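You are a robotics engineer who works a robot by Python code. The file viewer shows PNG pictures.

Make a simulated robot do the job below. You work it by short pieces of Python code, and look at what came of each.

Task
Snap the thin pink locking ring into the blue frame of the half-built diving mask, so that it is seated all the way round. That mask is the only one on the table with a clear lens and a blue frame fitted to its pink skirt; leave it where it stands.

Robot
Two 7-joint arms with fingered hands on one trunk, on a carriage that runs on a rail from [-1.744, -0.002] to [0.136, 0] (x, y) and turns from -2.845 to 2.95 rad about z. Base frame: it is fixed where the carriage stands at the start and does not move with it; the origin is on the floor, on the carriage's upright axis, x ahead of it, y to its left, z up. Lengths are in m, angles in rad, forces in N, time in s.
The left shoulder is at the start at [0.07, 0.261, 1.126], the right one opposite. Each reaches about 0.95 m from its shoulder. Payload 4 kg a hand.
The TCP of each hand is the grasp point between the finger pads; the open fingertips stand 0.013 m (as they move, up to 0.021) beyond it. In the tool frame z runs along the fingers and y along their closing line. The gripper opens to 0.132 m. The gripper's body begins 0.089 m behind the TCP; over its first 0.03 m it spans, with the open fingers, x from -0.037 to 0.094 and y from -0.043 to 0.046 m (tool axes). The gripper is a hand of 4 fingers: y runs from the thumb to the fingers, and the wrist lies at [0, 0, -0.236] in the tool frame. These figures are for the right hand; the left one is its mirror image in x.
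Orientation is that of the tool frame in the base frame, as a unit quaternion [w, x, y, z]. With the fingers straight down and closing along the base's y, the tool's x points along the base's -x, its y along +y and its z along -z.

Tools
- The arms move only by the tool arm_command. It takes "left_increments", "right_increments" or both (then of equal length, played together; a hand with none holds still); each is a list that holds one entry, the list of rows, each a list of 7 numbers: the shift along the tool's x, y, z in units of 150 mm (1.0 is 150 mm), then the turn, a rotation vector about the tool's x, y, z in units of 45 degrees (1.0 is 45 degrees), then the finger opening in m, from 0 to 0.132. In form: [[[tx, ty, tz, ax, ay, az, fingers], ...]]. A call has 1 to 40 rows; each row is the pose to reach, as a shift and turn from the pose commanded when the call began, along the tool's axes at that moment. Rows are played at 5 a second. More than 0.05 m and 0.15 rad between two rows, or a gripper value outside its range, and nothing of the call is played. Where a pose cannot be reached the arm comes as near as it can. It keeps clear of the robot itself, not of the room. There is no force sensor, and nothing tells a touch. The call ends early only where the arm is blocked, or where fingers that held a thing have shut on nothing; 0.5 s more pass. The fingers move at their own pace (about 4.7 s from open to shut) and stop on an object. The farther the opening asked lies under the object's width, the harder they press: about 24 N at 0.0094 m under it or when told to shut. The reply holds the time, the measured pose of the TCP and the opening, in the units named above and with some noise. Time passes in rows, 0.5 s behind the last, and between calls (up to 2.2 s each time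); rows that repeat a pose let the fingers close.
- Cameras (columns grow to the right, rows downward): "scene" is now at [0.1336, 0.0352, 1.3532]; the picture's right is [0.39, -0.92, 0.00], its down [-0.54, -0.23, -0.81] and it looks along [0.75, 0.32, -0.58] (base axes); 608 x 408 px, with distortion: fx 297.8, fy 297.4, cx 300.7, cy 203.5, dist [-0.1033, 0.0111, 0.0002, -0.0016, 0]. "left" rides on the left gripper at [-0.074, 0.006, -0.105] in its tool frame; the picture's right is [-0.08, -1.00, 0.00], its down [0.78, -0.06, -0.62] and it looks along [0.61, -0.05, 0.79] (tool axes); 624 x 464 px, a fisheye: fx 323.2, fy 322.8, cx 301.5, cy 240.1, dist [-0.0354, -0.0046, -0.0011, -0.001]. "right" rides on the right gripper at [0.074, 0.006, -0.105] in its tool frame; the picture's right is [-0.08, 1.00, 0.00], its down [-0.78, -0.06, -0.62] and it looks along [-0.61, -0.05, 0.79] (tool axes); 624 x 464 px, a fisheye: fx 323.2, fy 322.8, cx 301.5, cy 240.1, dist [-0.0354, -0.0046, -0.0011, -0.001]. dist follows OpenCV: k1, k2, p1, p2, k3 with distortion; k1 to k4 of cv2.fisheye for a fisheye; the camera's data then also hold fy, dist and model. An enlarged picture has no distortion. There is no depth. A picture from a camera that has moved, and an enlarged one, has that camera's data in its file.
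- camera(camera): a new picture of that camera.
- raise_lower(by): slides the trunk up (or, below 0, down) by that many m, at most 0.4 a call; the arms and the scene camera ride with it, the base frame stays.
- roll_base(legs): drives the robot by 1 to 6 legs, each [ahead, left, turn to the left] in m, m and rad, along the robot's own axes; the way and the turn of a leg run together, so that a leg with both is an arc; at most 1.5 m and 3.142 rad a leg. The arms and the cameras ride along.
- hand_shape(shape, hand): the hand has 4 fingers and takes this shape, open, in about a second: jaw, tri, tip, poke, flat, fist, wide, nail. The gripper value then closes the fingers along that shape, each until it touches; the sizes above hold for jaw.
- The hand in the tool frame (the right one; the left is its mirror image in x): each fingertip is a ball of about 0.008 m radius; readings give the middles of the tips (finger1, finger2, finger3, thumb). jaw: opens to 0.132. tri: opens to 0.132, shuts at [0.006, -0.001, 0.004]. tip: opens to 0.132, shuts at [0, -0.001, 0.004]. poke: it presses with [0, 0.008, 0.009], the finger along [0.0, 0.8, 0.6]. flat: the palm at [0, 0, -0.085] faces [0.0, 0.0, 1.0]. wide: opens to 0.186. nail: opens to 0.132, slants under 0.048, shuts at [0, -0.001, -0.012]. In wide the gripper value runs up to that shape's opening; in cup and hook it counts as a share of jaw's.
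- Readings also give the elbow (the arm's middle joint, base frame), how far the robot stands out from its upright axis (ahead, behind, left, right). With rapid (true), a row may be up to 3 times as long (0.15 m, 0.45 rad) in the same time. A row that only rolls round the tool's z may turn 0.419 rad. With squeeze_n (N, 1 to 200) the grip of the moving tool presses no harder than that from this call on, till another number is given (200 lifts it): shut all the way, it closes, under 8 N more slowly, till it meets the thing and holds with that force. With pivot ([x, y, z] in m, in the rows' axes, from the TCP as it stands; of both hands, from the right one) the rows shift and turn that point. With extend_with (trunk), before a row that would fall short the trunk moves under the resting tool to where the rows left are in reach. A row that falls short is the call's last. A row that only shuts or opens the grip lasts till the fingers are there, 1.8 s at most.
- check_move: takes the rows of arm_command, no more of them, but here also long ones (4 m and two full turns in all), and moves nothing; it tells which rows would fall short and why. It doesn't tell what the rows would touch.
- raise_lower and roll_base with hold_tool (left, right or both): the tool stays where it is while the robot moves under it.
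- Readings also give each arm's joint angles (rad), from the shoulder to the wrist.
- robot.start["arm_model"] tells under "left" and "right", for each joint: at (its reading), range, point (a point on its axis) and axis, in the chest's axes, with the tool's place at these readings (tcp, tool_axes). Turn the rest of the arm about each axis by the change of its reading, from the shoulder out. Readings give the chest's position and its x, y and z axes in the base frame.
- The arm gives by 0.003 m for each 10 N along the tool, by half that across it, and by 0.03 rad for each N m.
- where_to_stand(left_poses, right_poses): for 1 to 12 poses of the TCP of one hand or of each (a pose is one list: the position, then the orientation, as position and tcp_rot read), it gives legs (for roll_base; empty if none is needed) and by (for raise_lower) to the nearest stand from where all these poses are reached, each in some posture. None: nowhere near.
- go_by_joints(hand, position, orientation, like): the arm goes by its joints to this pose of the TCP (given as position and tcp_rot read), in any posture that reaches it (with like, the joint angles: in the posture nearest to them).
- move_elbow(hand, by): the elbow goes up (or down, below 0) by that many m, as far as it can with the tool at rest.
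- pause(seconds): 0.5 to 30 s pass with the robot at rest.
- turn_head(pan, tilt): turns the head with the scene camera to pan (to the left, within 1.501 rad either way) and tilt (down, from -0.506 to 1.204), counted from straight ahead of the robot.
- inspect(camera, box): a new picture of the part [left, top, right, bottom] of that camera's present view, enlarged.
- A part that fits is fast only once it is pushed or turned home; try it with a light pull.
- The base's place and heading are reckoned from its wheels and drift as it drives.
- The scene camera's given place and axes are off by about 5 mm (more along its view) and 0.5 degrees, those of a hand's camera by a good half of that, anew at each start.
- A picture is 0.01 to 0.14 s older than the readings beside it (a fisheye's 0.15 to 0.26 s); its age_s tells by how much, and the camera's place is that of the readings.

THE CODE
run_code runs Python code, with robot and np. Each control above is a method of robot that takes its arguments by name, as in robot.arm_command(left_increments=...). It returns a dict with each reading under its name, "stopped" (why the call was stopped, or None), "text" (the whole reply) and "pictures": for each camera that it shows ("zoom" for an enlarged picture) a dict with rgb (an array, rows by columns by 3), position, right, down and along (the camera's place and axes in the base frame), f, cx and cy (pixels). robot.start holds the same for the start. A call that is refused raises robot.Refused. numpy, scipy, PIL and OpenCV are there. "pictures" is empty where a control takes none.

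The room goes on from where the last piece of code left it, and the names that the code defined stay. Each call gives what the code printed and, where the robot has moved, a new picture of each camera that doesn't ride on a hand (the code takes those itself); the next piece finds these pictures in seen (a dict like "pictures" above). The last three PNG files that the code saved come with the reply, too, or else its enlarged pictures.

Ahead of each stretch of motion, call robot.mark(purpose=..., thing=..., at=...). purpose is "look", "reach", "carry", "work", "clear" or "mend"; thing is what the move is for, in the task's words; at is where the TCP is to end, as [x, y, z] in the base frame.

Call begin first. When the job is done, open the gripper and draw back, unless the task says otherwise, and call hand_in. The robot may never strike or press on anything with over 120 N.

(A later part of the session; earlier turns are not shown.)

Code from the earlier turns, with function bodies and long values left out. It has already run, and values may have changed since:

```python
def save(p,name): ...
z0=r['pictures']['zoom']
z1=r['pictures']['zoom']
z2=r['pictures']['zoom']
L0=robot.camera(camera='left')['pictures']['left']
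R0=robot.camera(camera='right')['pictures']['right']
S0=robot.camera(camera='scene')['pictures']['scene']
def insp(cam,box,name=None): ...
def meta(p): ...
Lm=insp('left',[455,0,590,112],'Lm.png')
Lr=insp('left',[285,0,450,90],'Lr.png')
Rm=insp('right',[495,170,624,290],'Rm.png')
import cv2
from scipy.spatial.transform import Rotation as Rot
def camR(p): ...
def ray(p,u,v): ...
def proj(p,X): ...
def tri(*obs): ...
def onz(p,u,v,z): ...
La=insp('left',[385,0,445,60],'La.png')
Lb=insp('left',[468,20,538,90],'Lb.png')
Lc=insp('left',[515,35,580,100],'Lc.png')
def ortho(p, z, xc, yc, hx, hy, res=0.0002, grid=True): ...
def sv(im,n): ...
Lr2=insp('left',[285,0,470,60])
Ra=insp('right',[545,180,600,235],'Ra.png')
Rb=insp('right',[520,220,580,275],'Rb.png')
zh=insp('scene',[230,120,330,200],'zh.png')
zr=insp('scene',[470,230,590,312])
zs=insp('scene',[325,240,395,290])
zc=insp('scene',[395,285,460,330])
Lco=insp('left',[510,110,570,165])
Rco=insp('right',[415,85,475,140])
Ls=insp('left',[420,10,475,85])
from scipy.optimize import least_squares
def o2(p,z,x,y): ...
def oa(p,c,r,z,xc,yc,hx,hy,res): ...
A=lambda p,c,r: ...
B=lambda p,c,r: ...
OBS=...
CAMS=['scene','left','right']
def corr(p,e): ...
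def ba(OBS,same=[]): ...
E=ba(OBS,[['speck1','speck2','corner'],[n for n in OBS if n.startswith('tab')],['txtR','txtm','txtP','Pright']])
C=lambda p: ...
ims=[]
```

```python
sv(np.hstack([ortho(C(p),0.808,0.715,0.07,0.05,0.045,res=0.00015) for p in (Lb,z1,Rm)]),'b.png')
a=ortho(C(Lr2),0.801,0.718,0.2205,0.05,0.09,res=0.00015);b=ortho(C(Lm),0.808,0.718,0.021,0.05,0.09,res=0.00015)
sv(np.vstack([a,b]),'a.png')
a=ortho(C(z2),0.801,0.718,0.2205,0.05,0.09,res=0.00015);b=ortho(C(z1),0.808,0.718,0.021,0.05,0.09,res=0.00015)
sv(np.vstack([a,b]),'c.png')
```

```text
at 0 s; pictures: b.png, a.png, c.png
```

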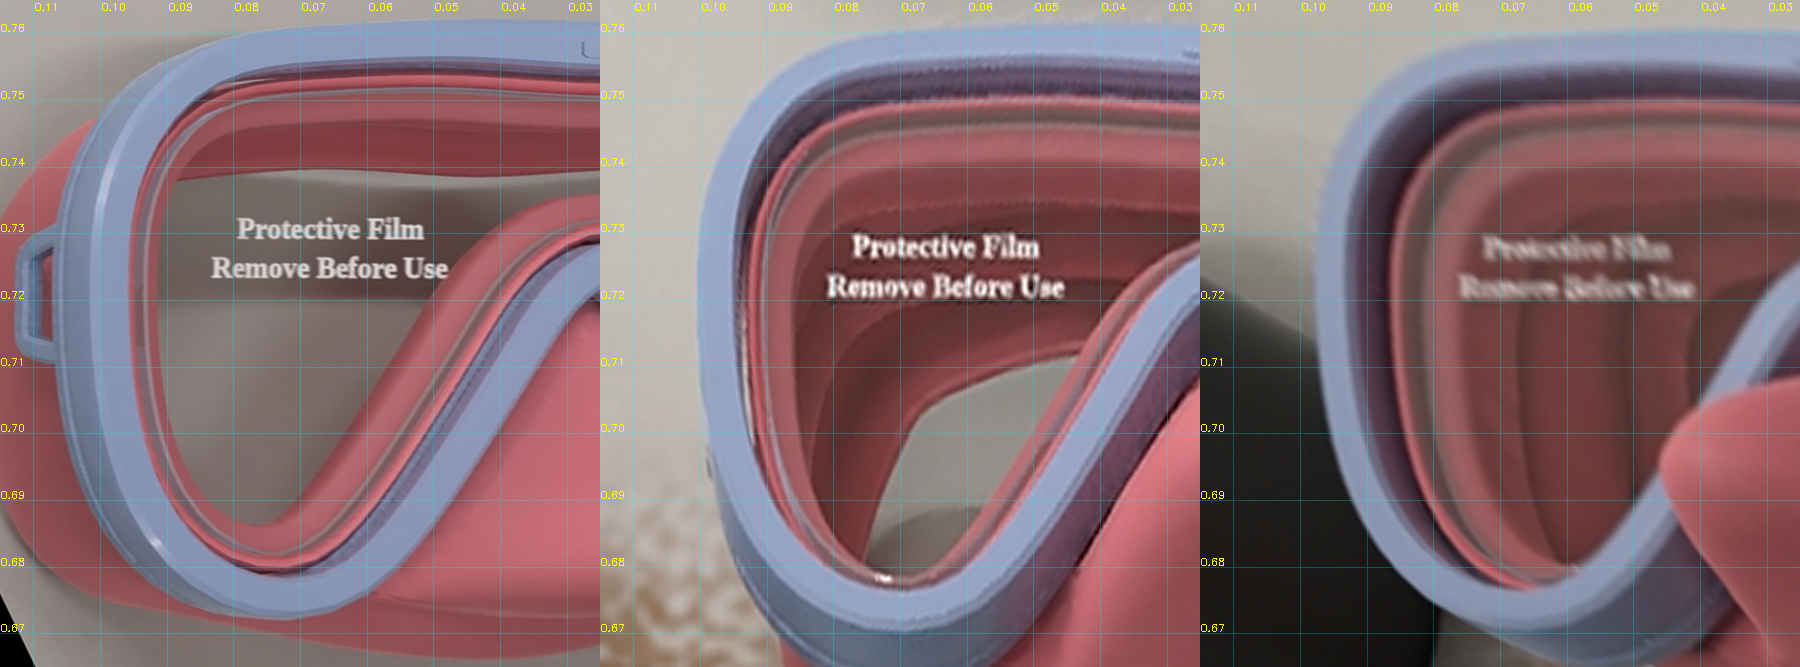

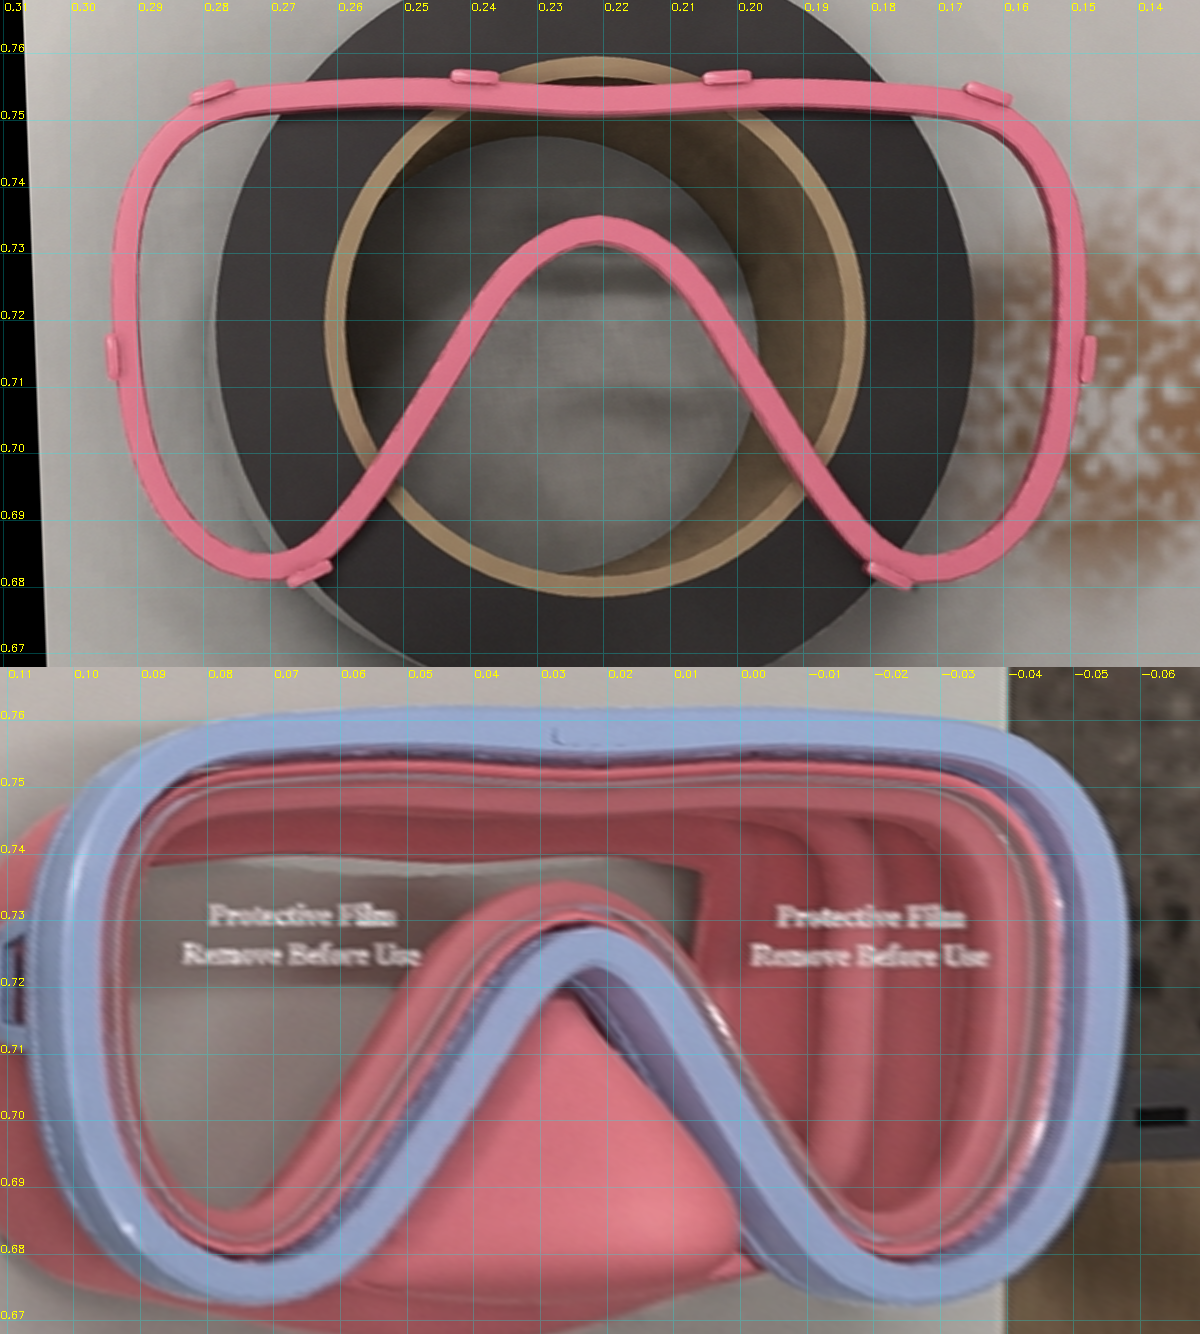

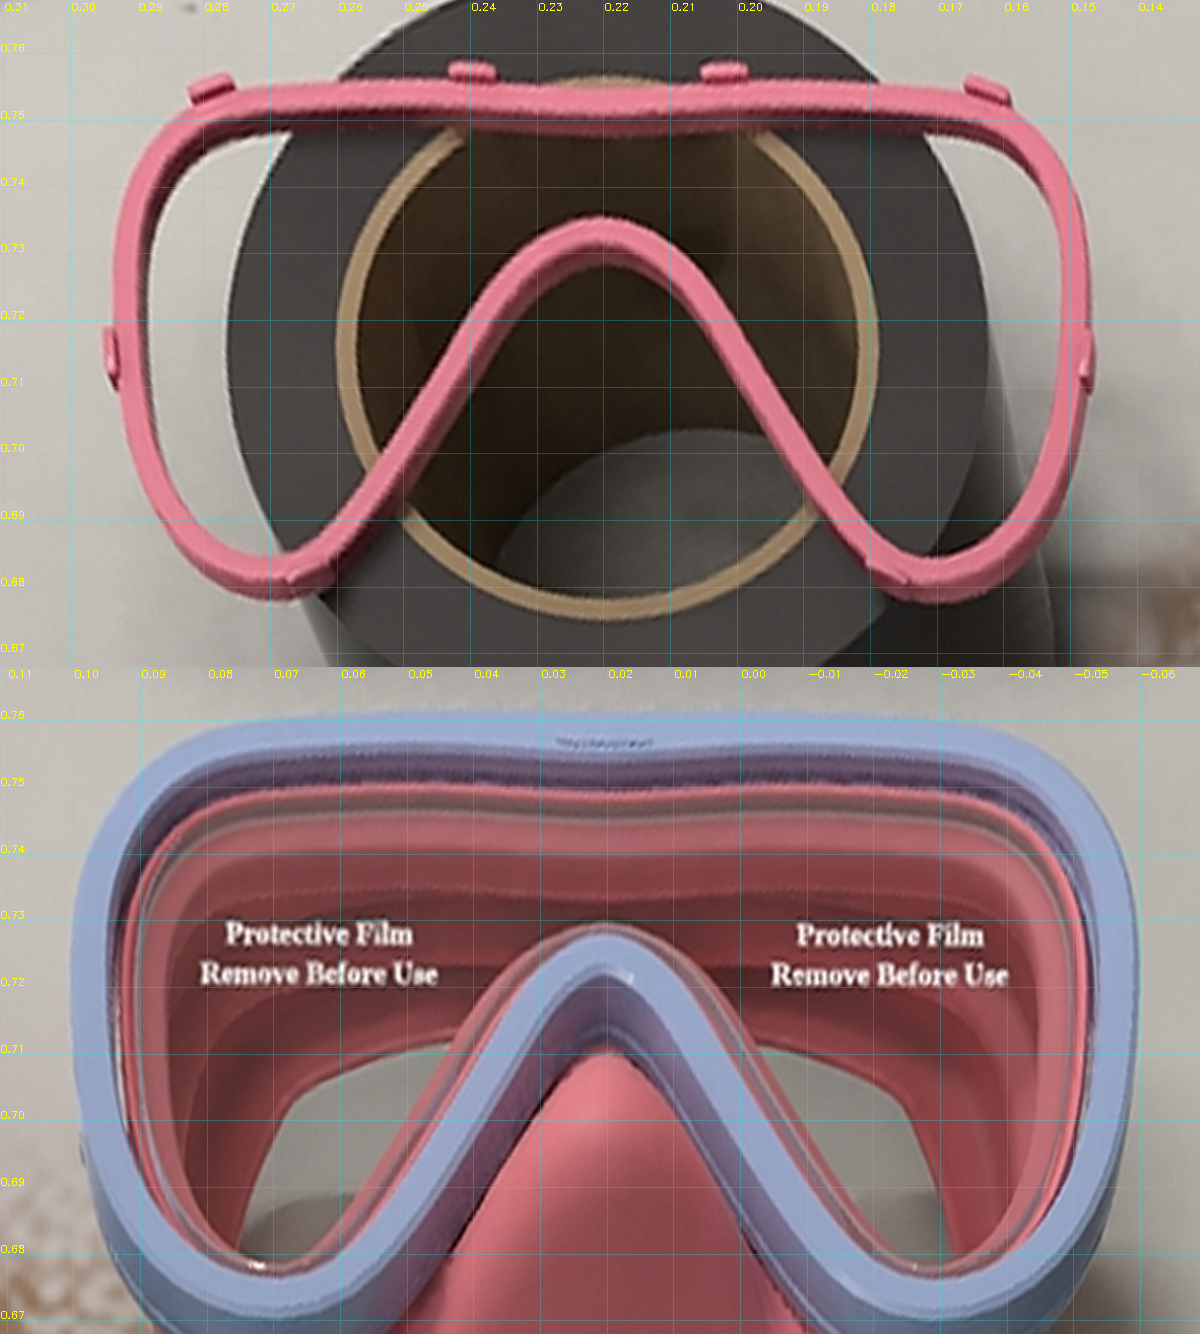

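```python
t1=insp('right',[588,222,612,262],'t1.png'); print(meta(t1))
t2=insp('right',[598,205,622,230],'t2.png'); print(meta(t2))
t3=insp('scene',[325,226,355,252],'t3.png'); print(meta(t3))
```

```text
{'position': array([ 0.5318, -0.2175,  1.0117]), 'right': array([ 0.0775,  0.997 , -0.0025]), 'down': array([ 0.7845, -0.0595,  0.6173]), 'along': array([ 0.6152, -0.0498, -0.7868]), 'f': 2327.8, 'cx': -3042.2, 'cy': 288.9, 'age_s': 0.195}
{'position': array([ 0.5318, -0.2175,  1.0117]), 'right': array([ 0.0775,  0.997 , -0.0025]), 'down': array([ 0.7845, -0.0595,  0.6173]), 'along': array([ 0.6152, -0.0498, -0.7868]), 'f': 1995.2, 'cx': -2809.9, 'cy': 548.0, 'age_s': 0.195}
{'position': array([0.1336, 0.0352, 1.3532]), 'right': array([ 0.3873, -0.9219,  0.    ]), 'down': array([-0.5363, -0.2253, -0.8134]), 'along': array([ 0.7499,  0.315 , -0.5817]), 'f': 3822.2, 'cx': -203.0, 'cy': -253.5, 'age_s': 0.038}
at 0 s; pictures: t1.png, t2.png, t3.png
```

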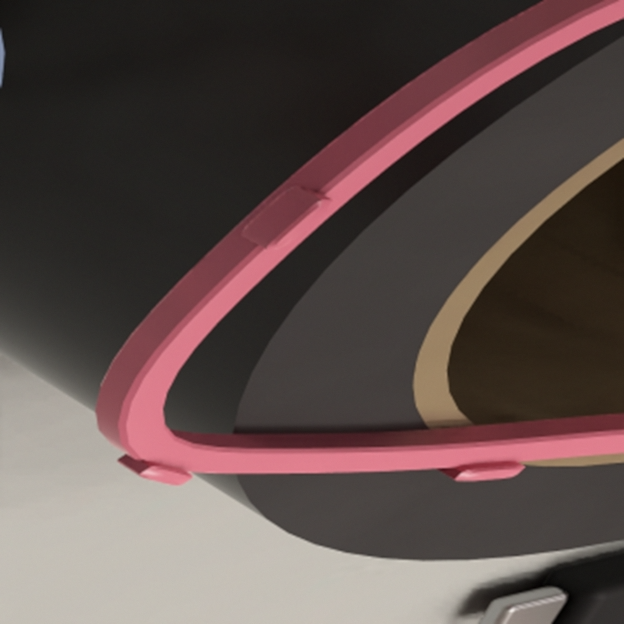

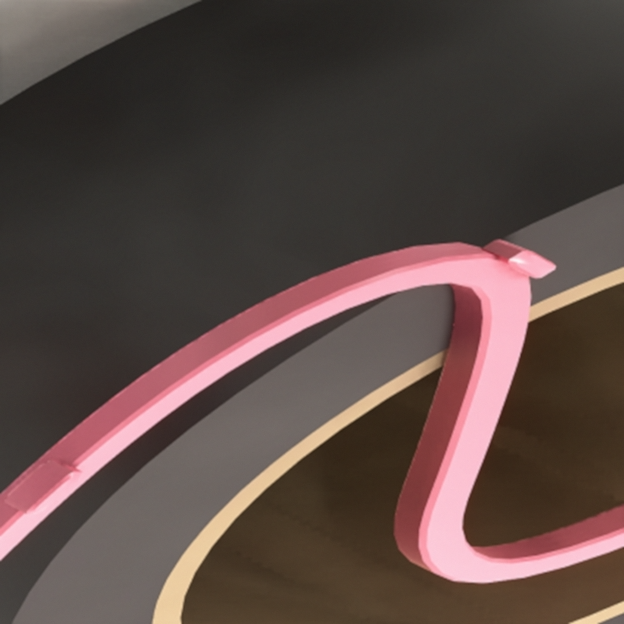

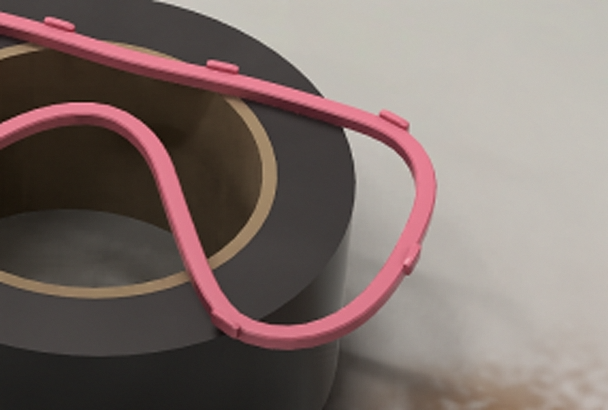

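```python
def q2R(q): return Rot.from_quat([q[1],q[2],q[3],q[0]])
def R2q(R): q=R.as_quat(); return [q[3],q[0],q[1],q[2]]
Rdown=q2R([0,0,1,0])
def Rz(a): return Rot.from_euler('z',a,degrees=True)
RG=Rz(-90)*Rdown; print(RG.as_matrix().round(2))
print(robot.where_to_stand(left_poses=[[0.743,0.2205,0.795]+R2q(RG),[0.743,0.0205,0.805]+R2q(RG),[0.755,-0.04,0.81]+R2q(RG)])['text'])
print('chair back corner',tri((S0,166,330),(L0,213,312)))
print('chair seat corner',tri((S0,277,299),(L0,262,96)))
print('base disc',onz(L0,305,235,0.1),onz(L0,423,235,0.1),onz(L0,365,188,0.1))
def rows_to(p0,R0,poses):
    out=[]
    for p,R,g in poses:
        out.append(list(R0.inv().apply(np.array(p)-p0)/0.15)+list((R0.inv()*R).as_rotvec()/(np.pi/4))+[float(g)])
    return out
p0=np.array(robot.start['left_position'])
r=robot.check_move(left_increments=[rows_to(p0,Rdown,[([0.743-0.12,0.2205,0.85],RG,0.04),([0.743-0.12,0.2205,0.795],RG,0.04),([0.743-0.12,0.02,0.805],RG,0.04),([0.755-0.12,-0.05,0.805],RG,0.04)])]);print(r['text'])
```

```text
[[-0.  1.  0.]
 [ 1.  0.  0.]
 [ 0.  0. -1.]]
legs: [[0.1337, 0.0001, 0.0], [0.0, 0.0, -0.262]]
by: 0.0
chair back corner (array([0.3134, 0.3888, 0.8406]), [0.4, 0.4])
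chair seat corner (array([0.5817, 0.3184, 0.6513]), [21.0, 21.0])
base disc [-0.09519627  0.21331506  0.1       ] [-0.05543394 -0.2840717   0.1       ] [0.13843485 0.01153948 0.1       ]
every row is in reach
left fingertips at the last pose, as now bent (base frame): [[0.709, -0.073, 0.801], [0.709, -0.05, 0.801], [0.709, -0.027, 0.801], [0.559, -0.05, 0.802]]
at 0 s; pictures: scene
```

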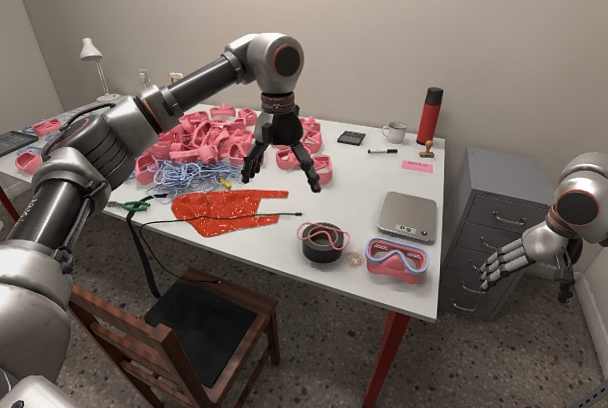

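```python
robot.mark(purpose='reach',thing='thin pink locking ring',at=[0.738,0.2825,1.024])
st=robot.roll_base(legs=[[0.13,0,0]])
print(st['text'])
L1=robot.camera(camera='left')['pictures']['left']; save(L1,'L1.png')
R1=robot.camera(camera='right')['pictures']['right']; save(R1,'R1.png')
```

```text
time_s: 1.9
left_position: [0.7404, 0.2788, 1.0241]
left_tcp_rot: [-0.001, 0.003, 1.0, 0.0]
left_opening: 0.1317
left_shape: jaw
left_fingertips: [[-0.0232, 0.0739, 0.0053], [0.0001, 0.0736, 0.0056], [0.0224, 0.0744, 0.0052], [0.0003, -0.0765, 0.0044]]
left_joint angles: [1.632, 0.726, -1.279, 1.319, -1.609, 1.904, -0.976]
left_elbow: [0.5031, 0.4817, 1.1524]
right_position: [0.7342, -0.2296, 0.9075]
right_tcp_rot: [0.001, 0.003, 1.0, 0.0]
right_opening: 0.1319
right_shape: jaw
right_fingertips: [[0.0234, 0.0738, 0.0049], [-0.0002, 0.0736, 0.0048], [-0.0239, 0.0741, 0.0048], [0.0003, -0.0752, 0.0042]]
right_joint angles: [1.236, 0.625, -1.068, 1.817, 1.368, -1.922, -0.483]
right_elbow: [0.5054, -0.4588, 1.0351]
trunk travel left (down, up): [-0.604, 0.336]
robot x, y, heading: [0.1303, 0.0035, -0.007]
stands out: [0.707, 2.085, 0.563, 0.537]
chest position: [0.1299, -0.0008, 1.125]
chest axes: [[1.0, -0.0069, 0.0008], [0.0069, 1.0, 0.0002], [-0.0008, -0.0002, 1.0]]
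head pan, tilt: [0.398, 0.621]
at 2 s; pictures: scene, L1.png, R1.png
```

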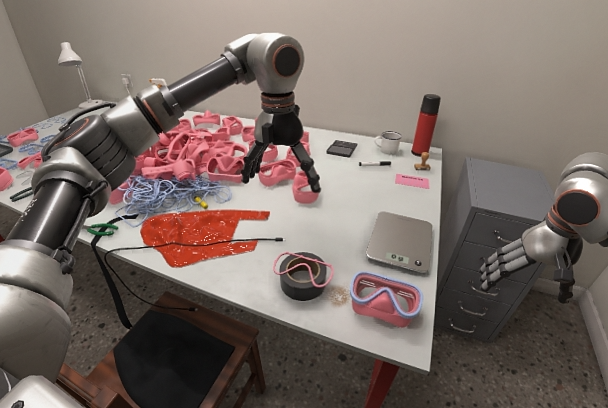

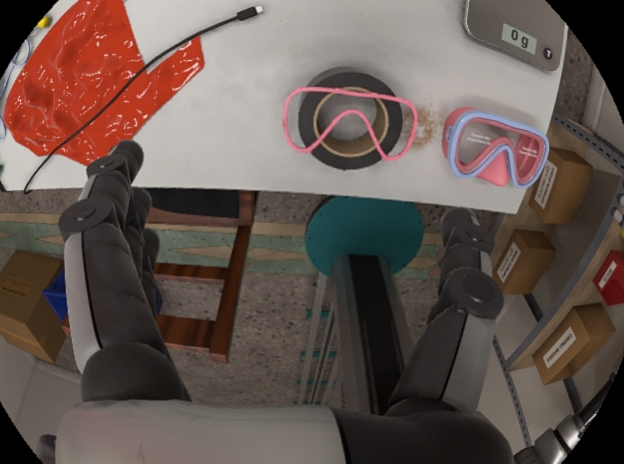

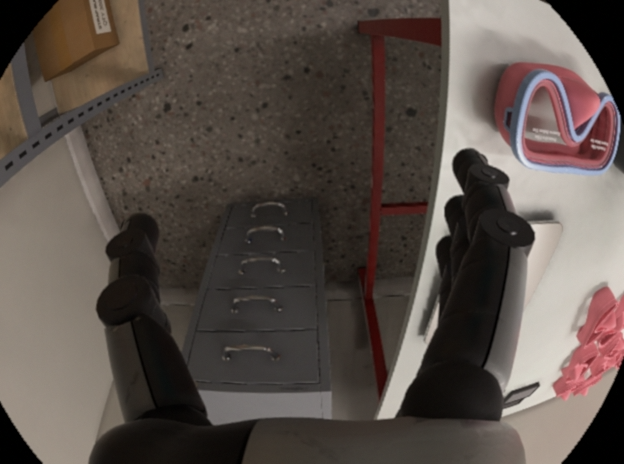

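```python
def shot(cam,box,tag,name=None):
    p=insp(cam,box,name) if box is not None else robot.camera(camera=cam)['pictures'][cam]
    if box is None and name: save(p,name)
    p['cam']=cam;p['shot']=tag; return p
L1r=shot('left',[278,60,450,175],'L1'); L1m=shot('left',[440,100,552,195],'L1')
R1m=shot('right',[500,65,600,178],'R1','R1m.png')
S1r=shot('scene',[268,245,352,305],'S1'); S1m=shot('scene',[345,268,430,328],'S1')
for p in (L1,L1r,L1m,R1m,S1r,S1m): print(meta(p))
sv(np.vstack([np.hstack([ortho(C(a),0.801,0.718,0.2205,0.05,0.09,res=0.0002),ortho(C(b),0.807,0.718,0.021,0.05,0.09,res=0.0002)]) for a,b in ((L1r,L1m),(S1r,S1m),(R1m,R1m))]),'a.png')
```

```text
{'position': array([0.8121, 0.284 , 1.1304]), 'right': array([ 7.110e-02, -9.975e-01, -2.000e-04]), 'down': array([-0.7859, -0.0561,  0.6159]), 'along': array([-0.6144, -0.0435, -0.7879]), 'f': 323.2, 'cx': 301.5, 'cy': 240.1, 'fy': 322.8, 'dist': array([-0.0354, -0.0046, -0.0011, -0.001 ]), 'model': 'fisheye', 'age_s': 0.163}
{'position': array([0.8121, 0.284 , 1.1304]), 'right': array([ 7.110e-02, -9.975e-01, -2.000e-04]), 'down': array([-0.7859, -0.0561,  0.6159]), 'along': array([-0.6144, -0.0435, -0.7879]), 'f': 944.3, 'cx': 77.9, 'cy': 740.2, 'age_s': 0.163, 'cam': 'left', 'shot': 'L1'}
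{'position': array([0.8121, 0.284 , 1.1304]), 'right': array([ 7.110e-02, -9.975e-01, -2.000e-04]), 'down': array([-0.7859, -0.0561,  0.6159]), 'along': array([-0.6144, -0.0435, -0.7879]), 'f': 915.9, 'cx': -425.3, 'cy': 675.0, 'age_s': 0.163, 'cam': 'left', 'shot': 'L1'}
{'position': array([ 0.6608, -0.2213,  1.0131]), 'right': array([0.0834, 0.9965, 0.0018]), 'down': array([ 0.7842, -0.0667,  0.6169]), 'along': array([ 0.6149, -0.05  , -0.787 ]), 'f': 325.8, 'cx': -74.9, 'cy': 698.5, 'age_s': 0.189, 'cam': 'right', 'shot': 'R1'}
{'position': array([0.2634, 0.0337, 1.3534]), 'right': array([ 3.810e-01, -9.246e-01,  2.000e-04]), 'down': array([-0.5372, -0.2215, -0.8138]), 'along': array([ 0.7525,  0.3099, -0.5811]), 'f': 1982.3, 'cx': 240.5, 'cy': -277.6, 'age_s': 0.032, 'cam': 'scene', 'shot': 'S1'}
{'position': array([0.2634, 0.0337, 1.3534]), 'right': array([ 3.810e-01, -9.246e-01,  2.000e-04]), 'down': array([-0.5372, -0.2215, -0.8138]), 'along': array([ 0.7525,  0.3099, -0.5811]), 'f': 1884.6, 'cx': -264.4, 'cy': -412.3, 'age_s': 0.032, 'cam': 'scene', 'shot': 'S1'}
at 2 s; pictures: R1m.png, a.png
```

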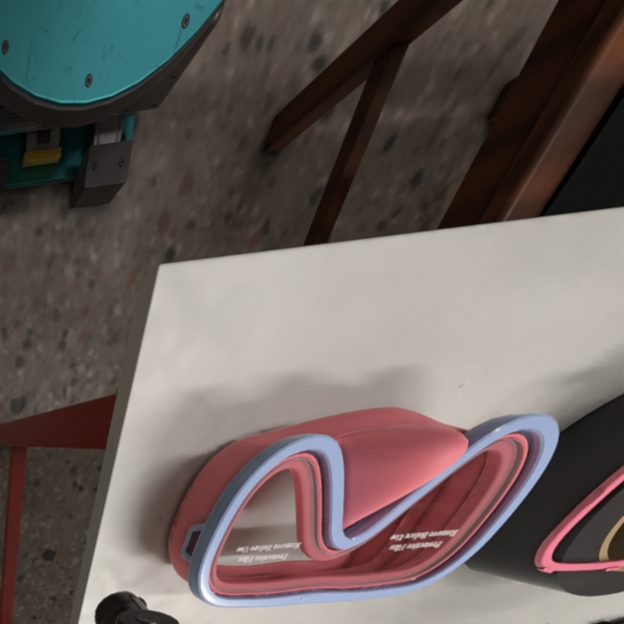

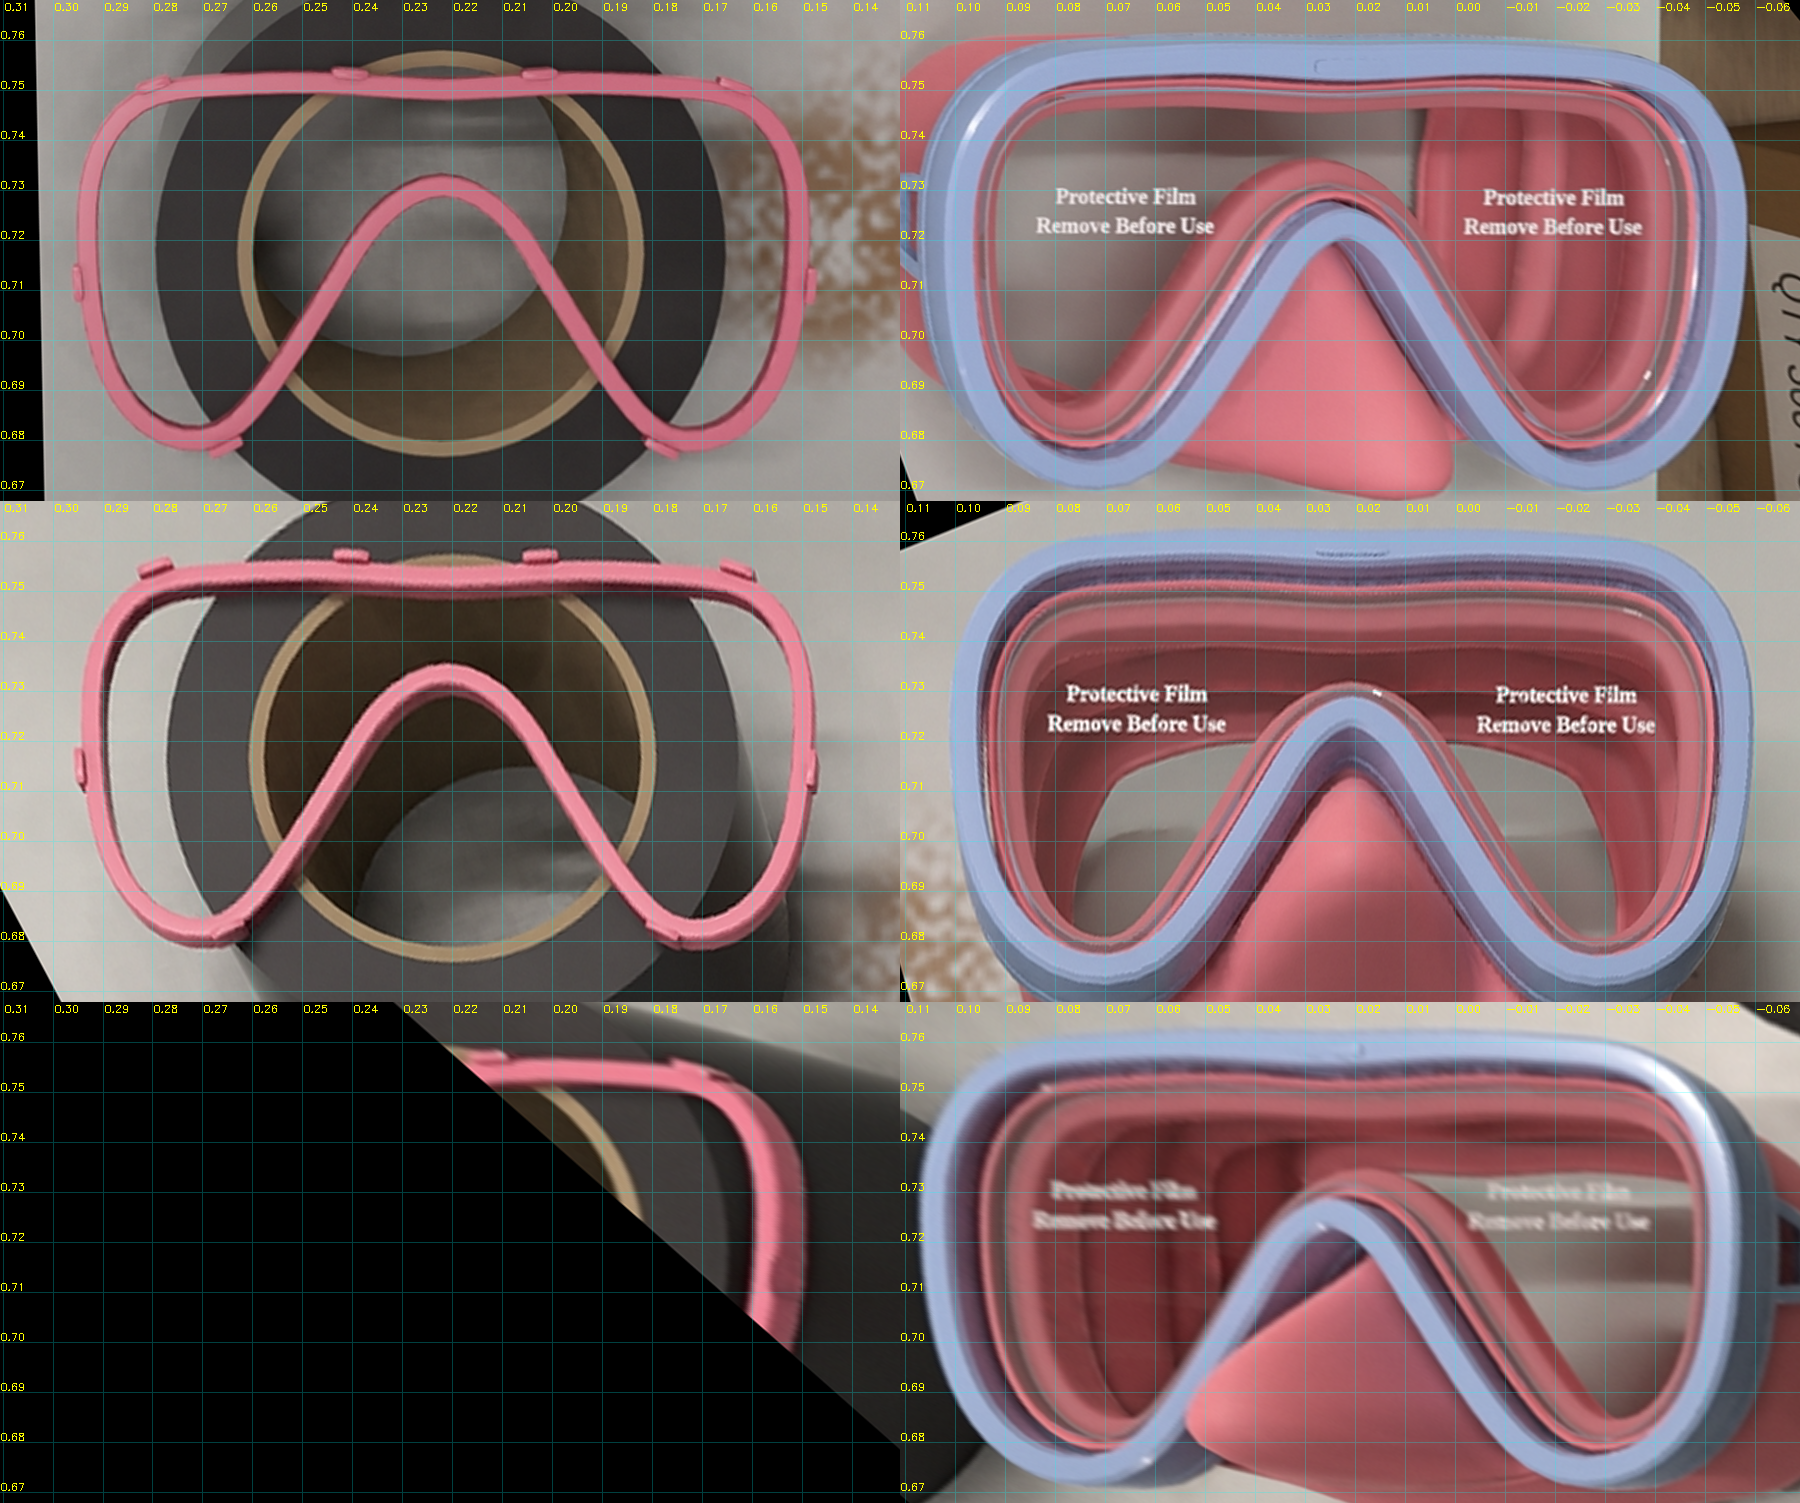

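```python
Rch=Rz(np.degrees(-0.0069))
CMD={'left':[np.array([0.1299,-0.0008,0])+Rch.apply([0.6077,0.2829,1.0245]),Rch*Rdown,0.132],
     'right':[np.array([0.1299,-0.0008,0])+Rch.apply([0.6052,-0.2243,0.9072]),Rch*Rdown,0.132]}
print(CMD['left'][0],CMD['right'][0])
LOG=[]
def ease(t): return t*t*(3-2*t)
def seg(a,b,n,smooth=True):
    out=[]
    dv=(a[1].inv()*b[1]).as_rotvec()
    for i in range(1,n+1):
        s=ease(i/n) if smooth else i/n
        out.append((np.array(a[0])+(np.array(b[0])-np.array(a[0]))*s,a[1]*Rot.from_rotvec(dv*s),a[2]+(b[2]-a[2])*i/n))
    return out
def report(r):
    for h in ('left','right'):
        p=np.array(r[h+'_position']);R=q2R(r[h+'_tcp_rot'])
        print(h,'pos',p,'meas-cmd mm',np.round((p-CMD[h][0])*1000,1),'rot err',np.round((R*CMD[h][1].inv()).as_rotvec(),4),'open',r[h+'_opening'])
    print('stopped',r['stopped'],'t',r['time_s'],'chest',r['chest position'])
def play(left=None,right=None,quiet=False,**kw):
    a={}
    for h,ps in (('left',left),('right',right)):
        if ps: a[h+'_increments']=[rows_to(CMD[h][0],CMD[h][1],ps)]
    r=robot.arm_command(**a,**kw)
    for h,ps in (('left',left),('right',right)):
        if ps: CMD[h]=[np.array(ps[-1][0]),ps[-1][1],ps[-1][2]]
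    LOG.append((r,{h:list(CMD[h]) for h in CMD}))
    if not quiet: report(r)
    return r
def check(left=None,right=None):
    a={}
    for h,ps in (('left',left),('right',right)):
        if ps: a[h+'_increments']=[rows_to(CMD[h][0],CMD[h][1],ps)]
    print(robot.check_move(**a)['text'])
path=seg(CMD['left'],([0.7425,0.2215,0.825],RG,0.035),19)
check(left=path)
```

```text
[0.73953753 0.27790017 1.0245    ] [ 0.73353794 -0.22927051  0.9072    ]
every row is in reach
left fingertips at the last pose, as now bent (base frame): [[0.817, 0.199, 0.82], [0.817, 0.222, 0.82], [0.817, 0.245, 0.82], [0.667, 0.222, 0.821]]
at 2 s; pictures: scene
```

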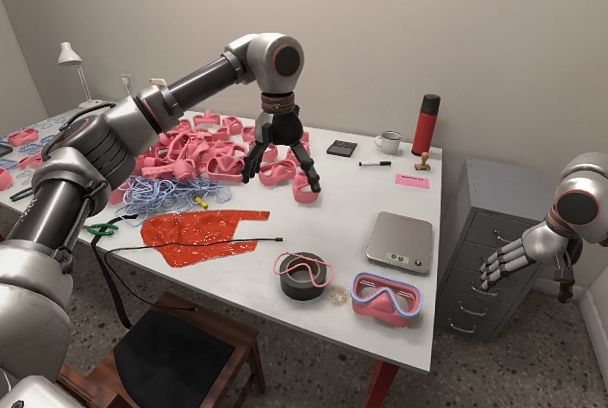

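```python
robot.mark(purpose='reach',thing='thin pink locking ring',at=[0.7425,0.2215,0.83])
r=robot.hand_shape(shape='nail',hand='left'); print(r['left_fingertips'],r['left_opening'])
r=play(left=seg(CMD['left'],([0.7425,0.2215,0.83],RG,0.035),19))
print(r['left_fingertips'],r['left_joint angles'],r['left_elbow'])
L2=shot('left',None,'L2','L2.png');print(meta(L2))
S2=shot('scene',[255,215,365,305],'S2','S2.png')
R2=shot('right',[560,100,624,200],'R2','R2.png')
```

```text
[[-0.0224, 0.1026, -0.0111], [0.0001, 0.0736, 0.0056], [0.0232, 0.1013, -0.0111], [0.0004, -0.076, 0.0028]] 0.1318
left pos [0.7439 0.2216 0.8301] meas-cmd mm [1.4 0.1 0.1] rot err [-0.0042 -0.0042 -0.0014] open 0.0375
right pos [ 0.7327 -0.2291  0.9071] meas-cmd mm [-0.8  0.2 -0.1] rot err [-0.     -0.002   0.0009] open 0.1319
stopped None t 7.0 chest [0.1295, 0.0006, 1.1251]
[[-0.0222, 0.0992, -0.0085], [0.0001, 0.0251, -0.0108], [0.0232, 0.1001, -0.0094], [0.0002, -0.0285, -0.0132]] [1.417, 0.661, -1.484, 1.365, -1.688, 1.534, -2.438] [0.5164, 0.464, 1.0817]
{'position': array([0.7485, 0.149 , 0.9345]), 'right': array([-0.9971, -0.0756, -0.003 ]), 'down': array([-0.0614,  0.7861,  0.6151]), 'along': array([-0.0441,  0.6134, -0.7885]), 'f': 323.2, 'cx': 301.5, 'cy': 240.1, 'fy': 322.8, 'dist': array([-0.0354, -0.0046, -0.0011, -0.001 ]), 'model': 'fisheye', 'age_s': 0.177, 'cam': 'left', 'shot': 'L2'}
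at 7 s; pictures: scene, L2.png, S2.png, R2.png
```

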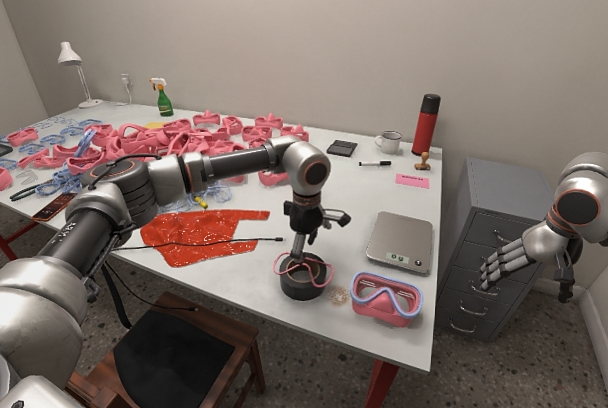

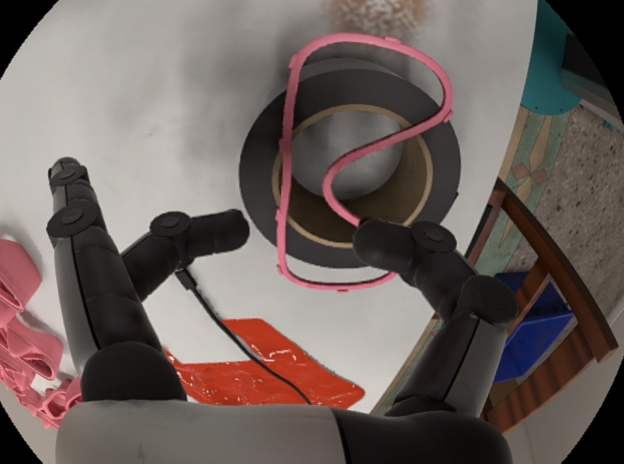

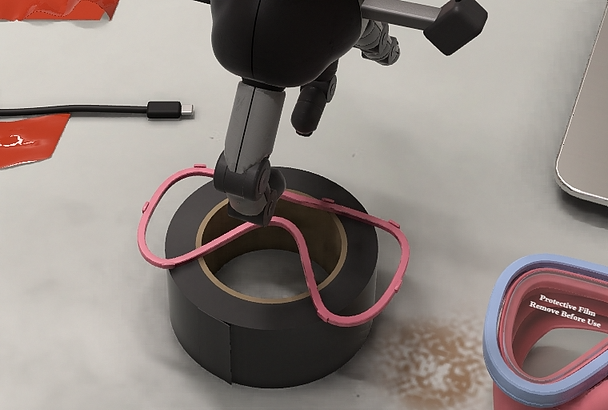

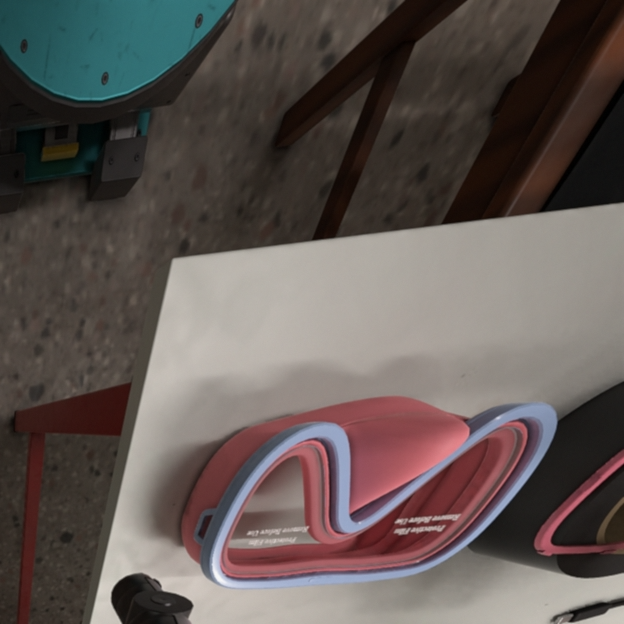

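```python
L2f=shot('left',[140,180,270,290],'L2'); L2t=shot('left',[340,195,480,310],'L2'); L2r=shot('left',[260,25,465,295],'L2','L2r.png')
def gam(im,g=0.5): return (255*(im/255.)**g).astype(np.uint8)
def plane_view(p,O,U,V,nu,nv,res):
    a,b=np.meshgrid(np.arange(nu)*res,np.arange(nv)*res)
    P=np.array(O)+a.ravel()[:,None]*np.array(U)+b.ravel()[:,None]*np.array(V)
    uv=proj(p,P).reshape(nv,nu,2).astype(np.float32)
    return cv2.remap(p['rgb'],uv[...,0],uv[...,1],cv2.INTER_CUBIC)
def tips(r,h):
    return np.array(r[h+'_position'])+q2R(r[h+'_tcp_rot']).apply(r[h+'_fingertips'])
T=tips(r,'left');print(T)
ims=[]
for p in (L2f,L2t):
    im=gam(p['rgb']).copy()
    for t in T[[1,3]]:
        for q,col in ((p,(255,0,0)),(C(p),(0,255,0))):
            u,v=proj(q,t)[0]; cv2.circle(im,(int(u),int(v)),3,col,-1)
    ims.append(im)
sv(np.hstack(ims),'a.png')
sv(ortho(C(L2r),0.801,0.718,0.2205,0.05,0.09,res=0.00015),'b.png')
```

```text
[[0.84303142 0.19929697 0.83911484]
 [0.76895413 0.22171057 0.84100589]
 [0.84399217 0.24469907 0.83982628]
 [0.71534464 0.22189603 0.84317798]]
at 7 s; pictures: L2r.png, a.png, b.png
```

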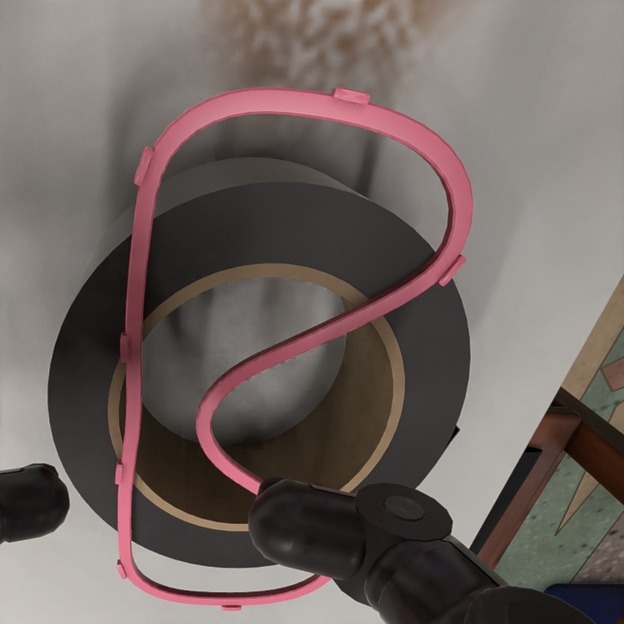

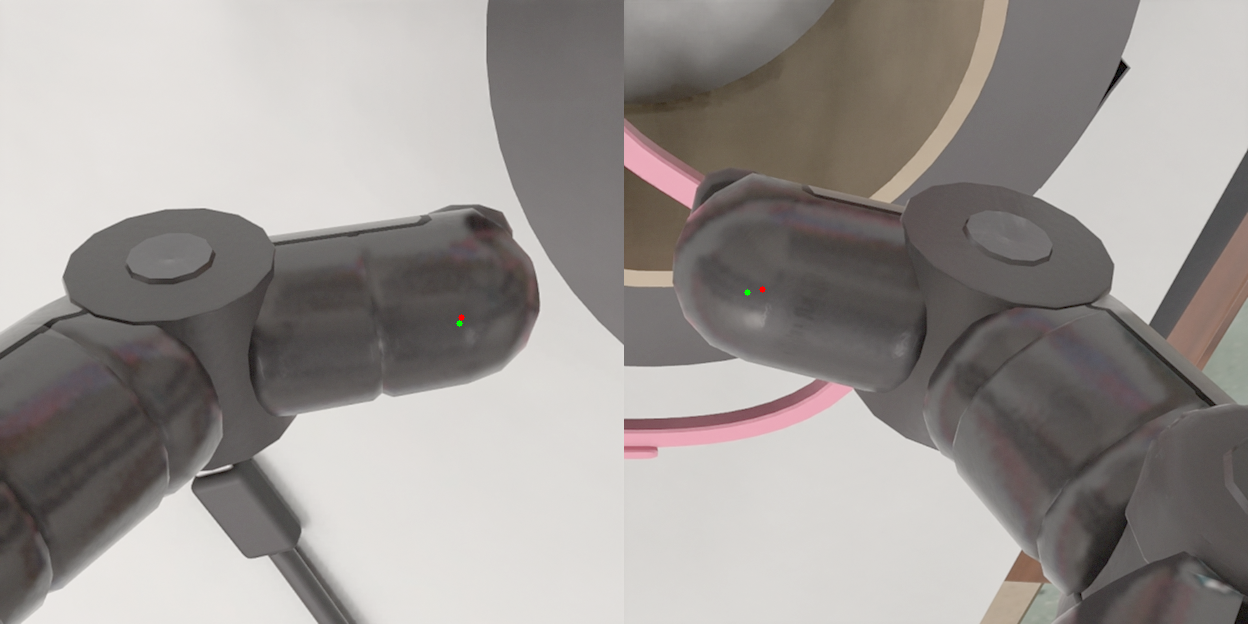

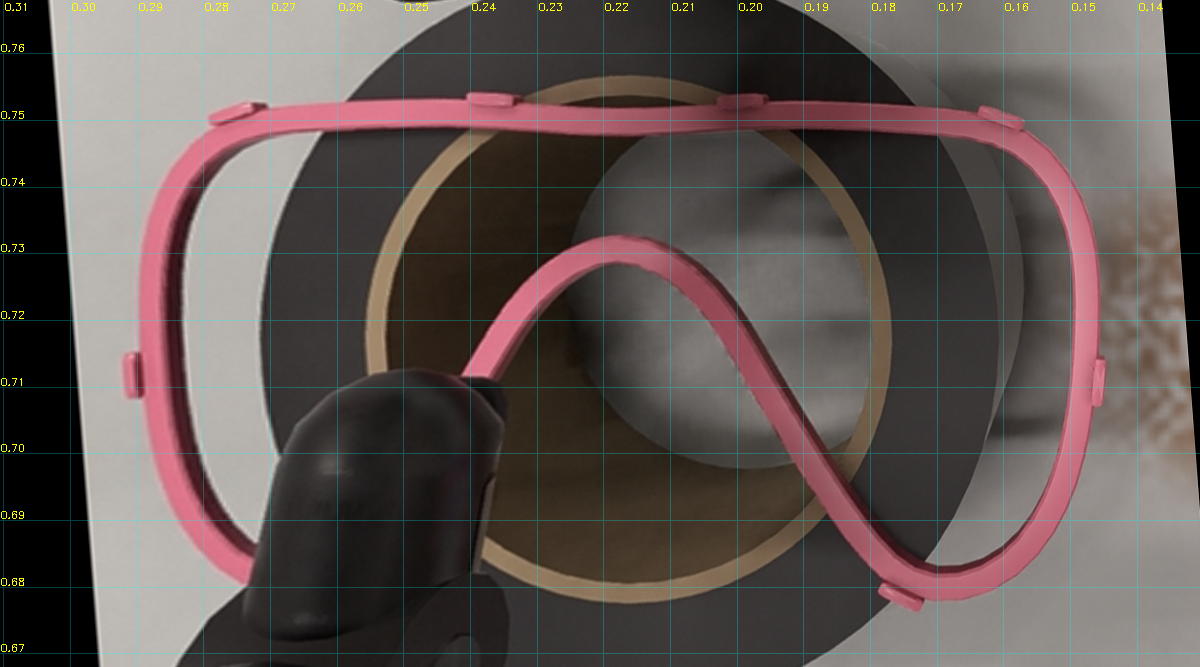

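```python
from scipy.interpolate import CubicSpline
from scipy.ndimage import map_coordinates, gaussian_filter1d
# ring centreline, local frame: a = along base x (0 at brow centre), b = along base y
half=np.array([[0,0],[0.4,10],[1.0,20],[0.9,35],[0.2,48],[-1.7,58],[-6.5,65],[-15,70],[-27,71.3],[-40,70.7],[-53,68],[-63,62.5],[-69,55],[-70.3,48],[-68,41.5],[-61,35],[-50,28],[-38,21],[-28,14],[-22,7],[-19.6,0]])/1000
def closed(half):
    P=np.vstack([half,half[-2::-1]*[1,-1]]); s=np.r_[0,np.cumsum(np.linalg.norm(np.diff(P,axis=0),axis=1))]
    return CubicSpline(s/s[-1],P,bc_type='periodic')
NS=160
ts=np.arange(NS)/NS
cs=closed(half); RC=cs(ts)
def normals(P):
    t=np.roll(P,-1,0)-np.roll(P,1,0); t/=np.linalg.norm(t,axis=1)[:,None]; return np.stack([t[:,1],-t[:,0]],1)  # outward
TABS=np.array([[3,18.9],[0.7,58.3],[-39,73.3],[-71.5,43.5]])/1000; TABS=np.vstack([TABS,TABS*[1,-1]])
def pinkness(im):
    f=im.astype(float); return (f[...,0]-f[...,1])/(f[...,0]+f[...,1]+20)+1.0*np.minimum(0,(f[...,2]-f[...,1]))/(f[...,0]+f[...,1]+20)
def to3(P,pose):
    return Rot.from_rotvec(pose[3:]).apply(np.c_[P,np.zeros(len(P))] if P.shape[1]==2 else P)+pose[:3]
def ring_edges(p,pc,pose,w=0.006):
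    pk=pinkness(p['rgb']); N=normals(RC); out=[]
    ss=np.linspace(-w,w,161)
    for i in range(NS):
        if np.min(np.linalg.norm(TABS-RC[i],axis=1))<0.0075: continue
        uv=proj(pc,to3(RC[i]+ss[:,None]*N[i],pose))
        if uv.min()<1 or uv[:,0].max()>pk.shape[1]-2 or uv[:,1].max()>pk.shape[0]-2: continue
        v=map_coordinates(pk,[uv[:,1],uv[:,0]],order=1)
        m=v>0.14; idx=np.where(m)[0]
        if len(idx)<10 or idx[0]<8 or idx[-1]>152 or idx[-1]-idx[0]+1!=len(idx): continue
        col=np.stack([map_coordinates(p['rgb'][...,c].astype(float),[uv[:,1],uv[:,0]],order=1) for c in range(3)],1)
        rg=col[:,0]-col[:,1]+np.minimum(0,col[:,2]-col[:,1]); g=np.gradient(gaussian_filter1d(rg,1.5))
        def ctr(k,sg):
            j=np.arange(k-7,k+8); wv=np.maximum(0,sg*g[j])**2; return (ss[j]*wv).sum()/(wv.sum()+1e-9)
        a,b=ctr(idx[0],1),ctr(idx[-1],-1)
        if not 0.003<b-a<0.0095: continue
        u,vv=proj(pc,to3((RC[i]+(a+b)/2*N[i])[None],pose))[0]
        out.append((i,u,vv,(a+b)/2,b-a))
    return np.array(out)
views=[(Lr2,[0.7533,0.2205]),(z2,[0.7533,0.2205]),(L1r,[0.7508,0.2222]),(S1r,[0.7533,0.2213]),(L2r,[0.7497,0.218])]
ED=[]
for p,xy in views:
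    e=ring_edges(p,C(p),np.array(xy+[0.7993,0,0,0])); ED.append(e); print(p['shot'],len(e),np.round(e[:,3].std()*1000,2),np.round(np.percentile(e[:,4],[5,50,95])*1000,2))
# fingertip balls
def fit_ball(p,X,ang,thr=None,rad=0.008):
    o=np.array(p['position']);d=X-o;dist=np.linalg.norm(d);d/=dist
    e1=np.cross(p['down'],d);e1/=np.linalg.norm(e1);e2=np.cross(d,e1)
    return plane_view(p,X-0.02*e1-0.02*e2,e1,e2,400,400,0.0001),e1,e2
ims=[]
for p,t in ((L2f,T[1]),(L2t,T[3])):
    im,_,_=fit_ball(p,t,0); im=gam(im).copy(); cv2.circle(im,(200,200),80,(255,0,0),1); ims.append(im)
im,_,_=fit_ball(C(S2),T[3],0); im=gam(im).copy(); cv2.circle(im,(200,200),80,(255,0,0),1); ims.append(im)
im,_,_=fit_ball(C(S2),T[1],0); im=gam(im).copy(); cv2.circle(im,(200,200),80,(255,0,0),1); ims.append(im)
sv(np.hstack(ims),'a.png')
```

```text
L0 120 0.34 [4.15 4.68 5.22]
S0 120 0.37 [4.3  6.72 8.07]
L1 120 0.62 [4.26 4.8  5.42]
S1 120 0.34 [4.31 6.19 7.07]
L2 107 0.51 [4.24 4.8  6.55]
at 7 s; pictures: a.png
```

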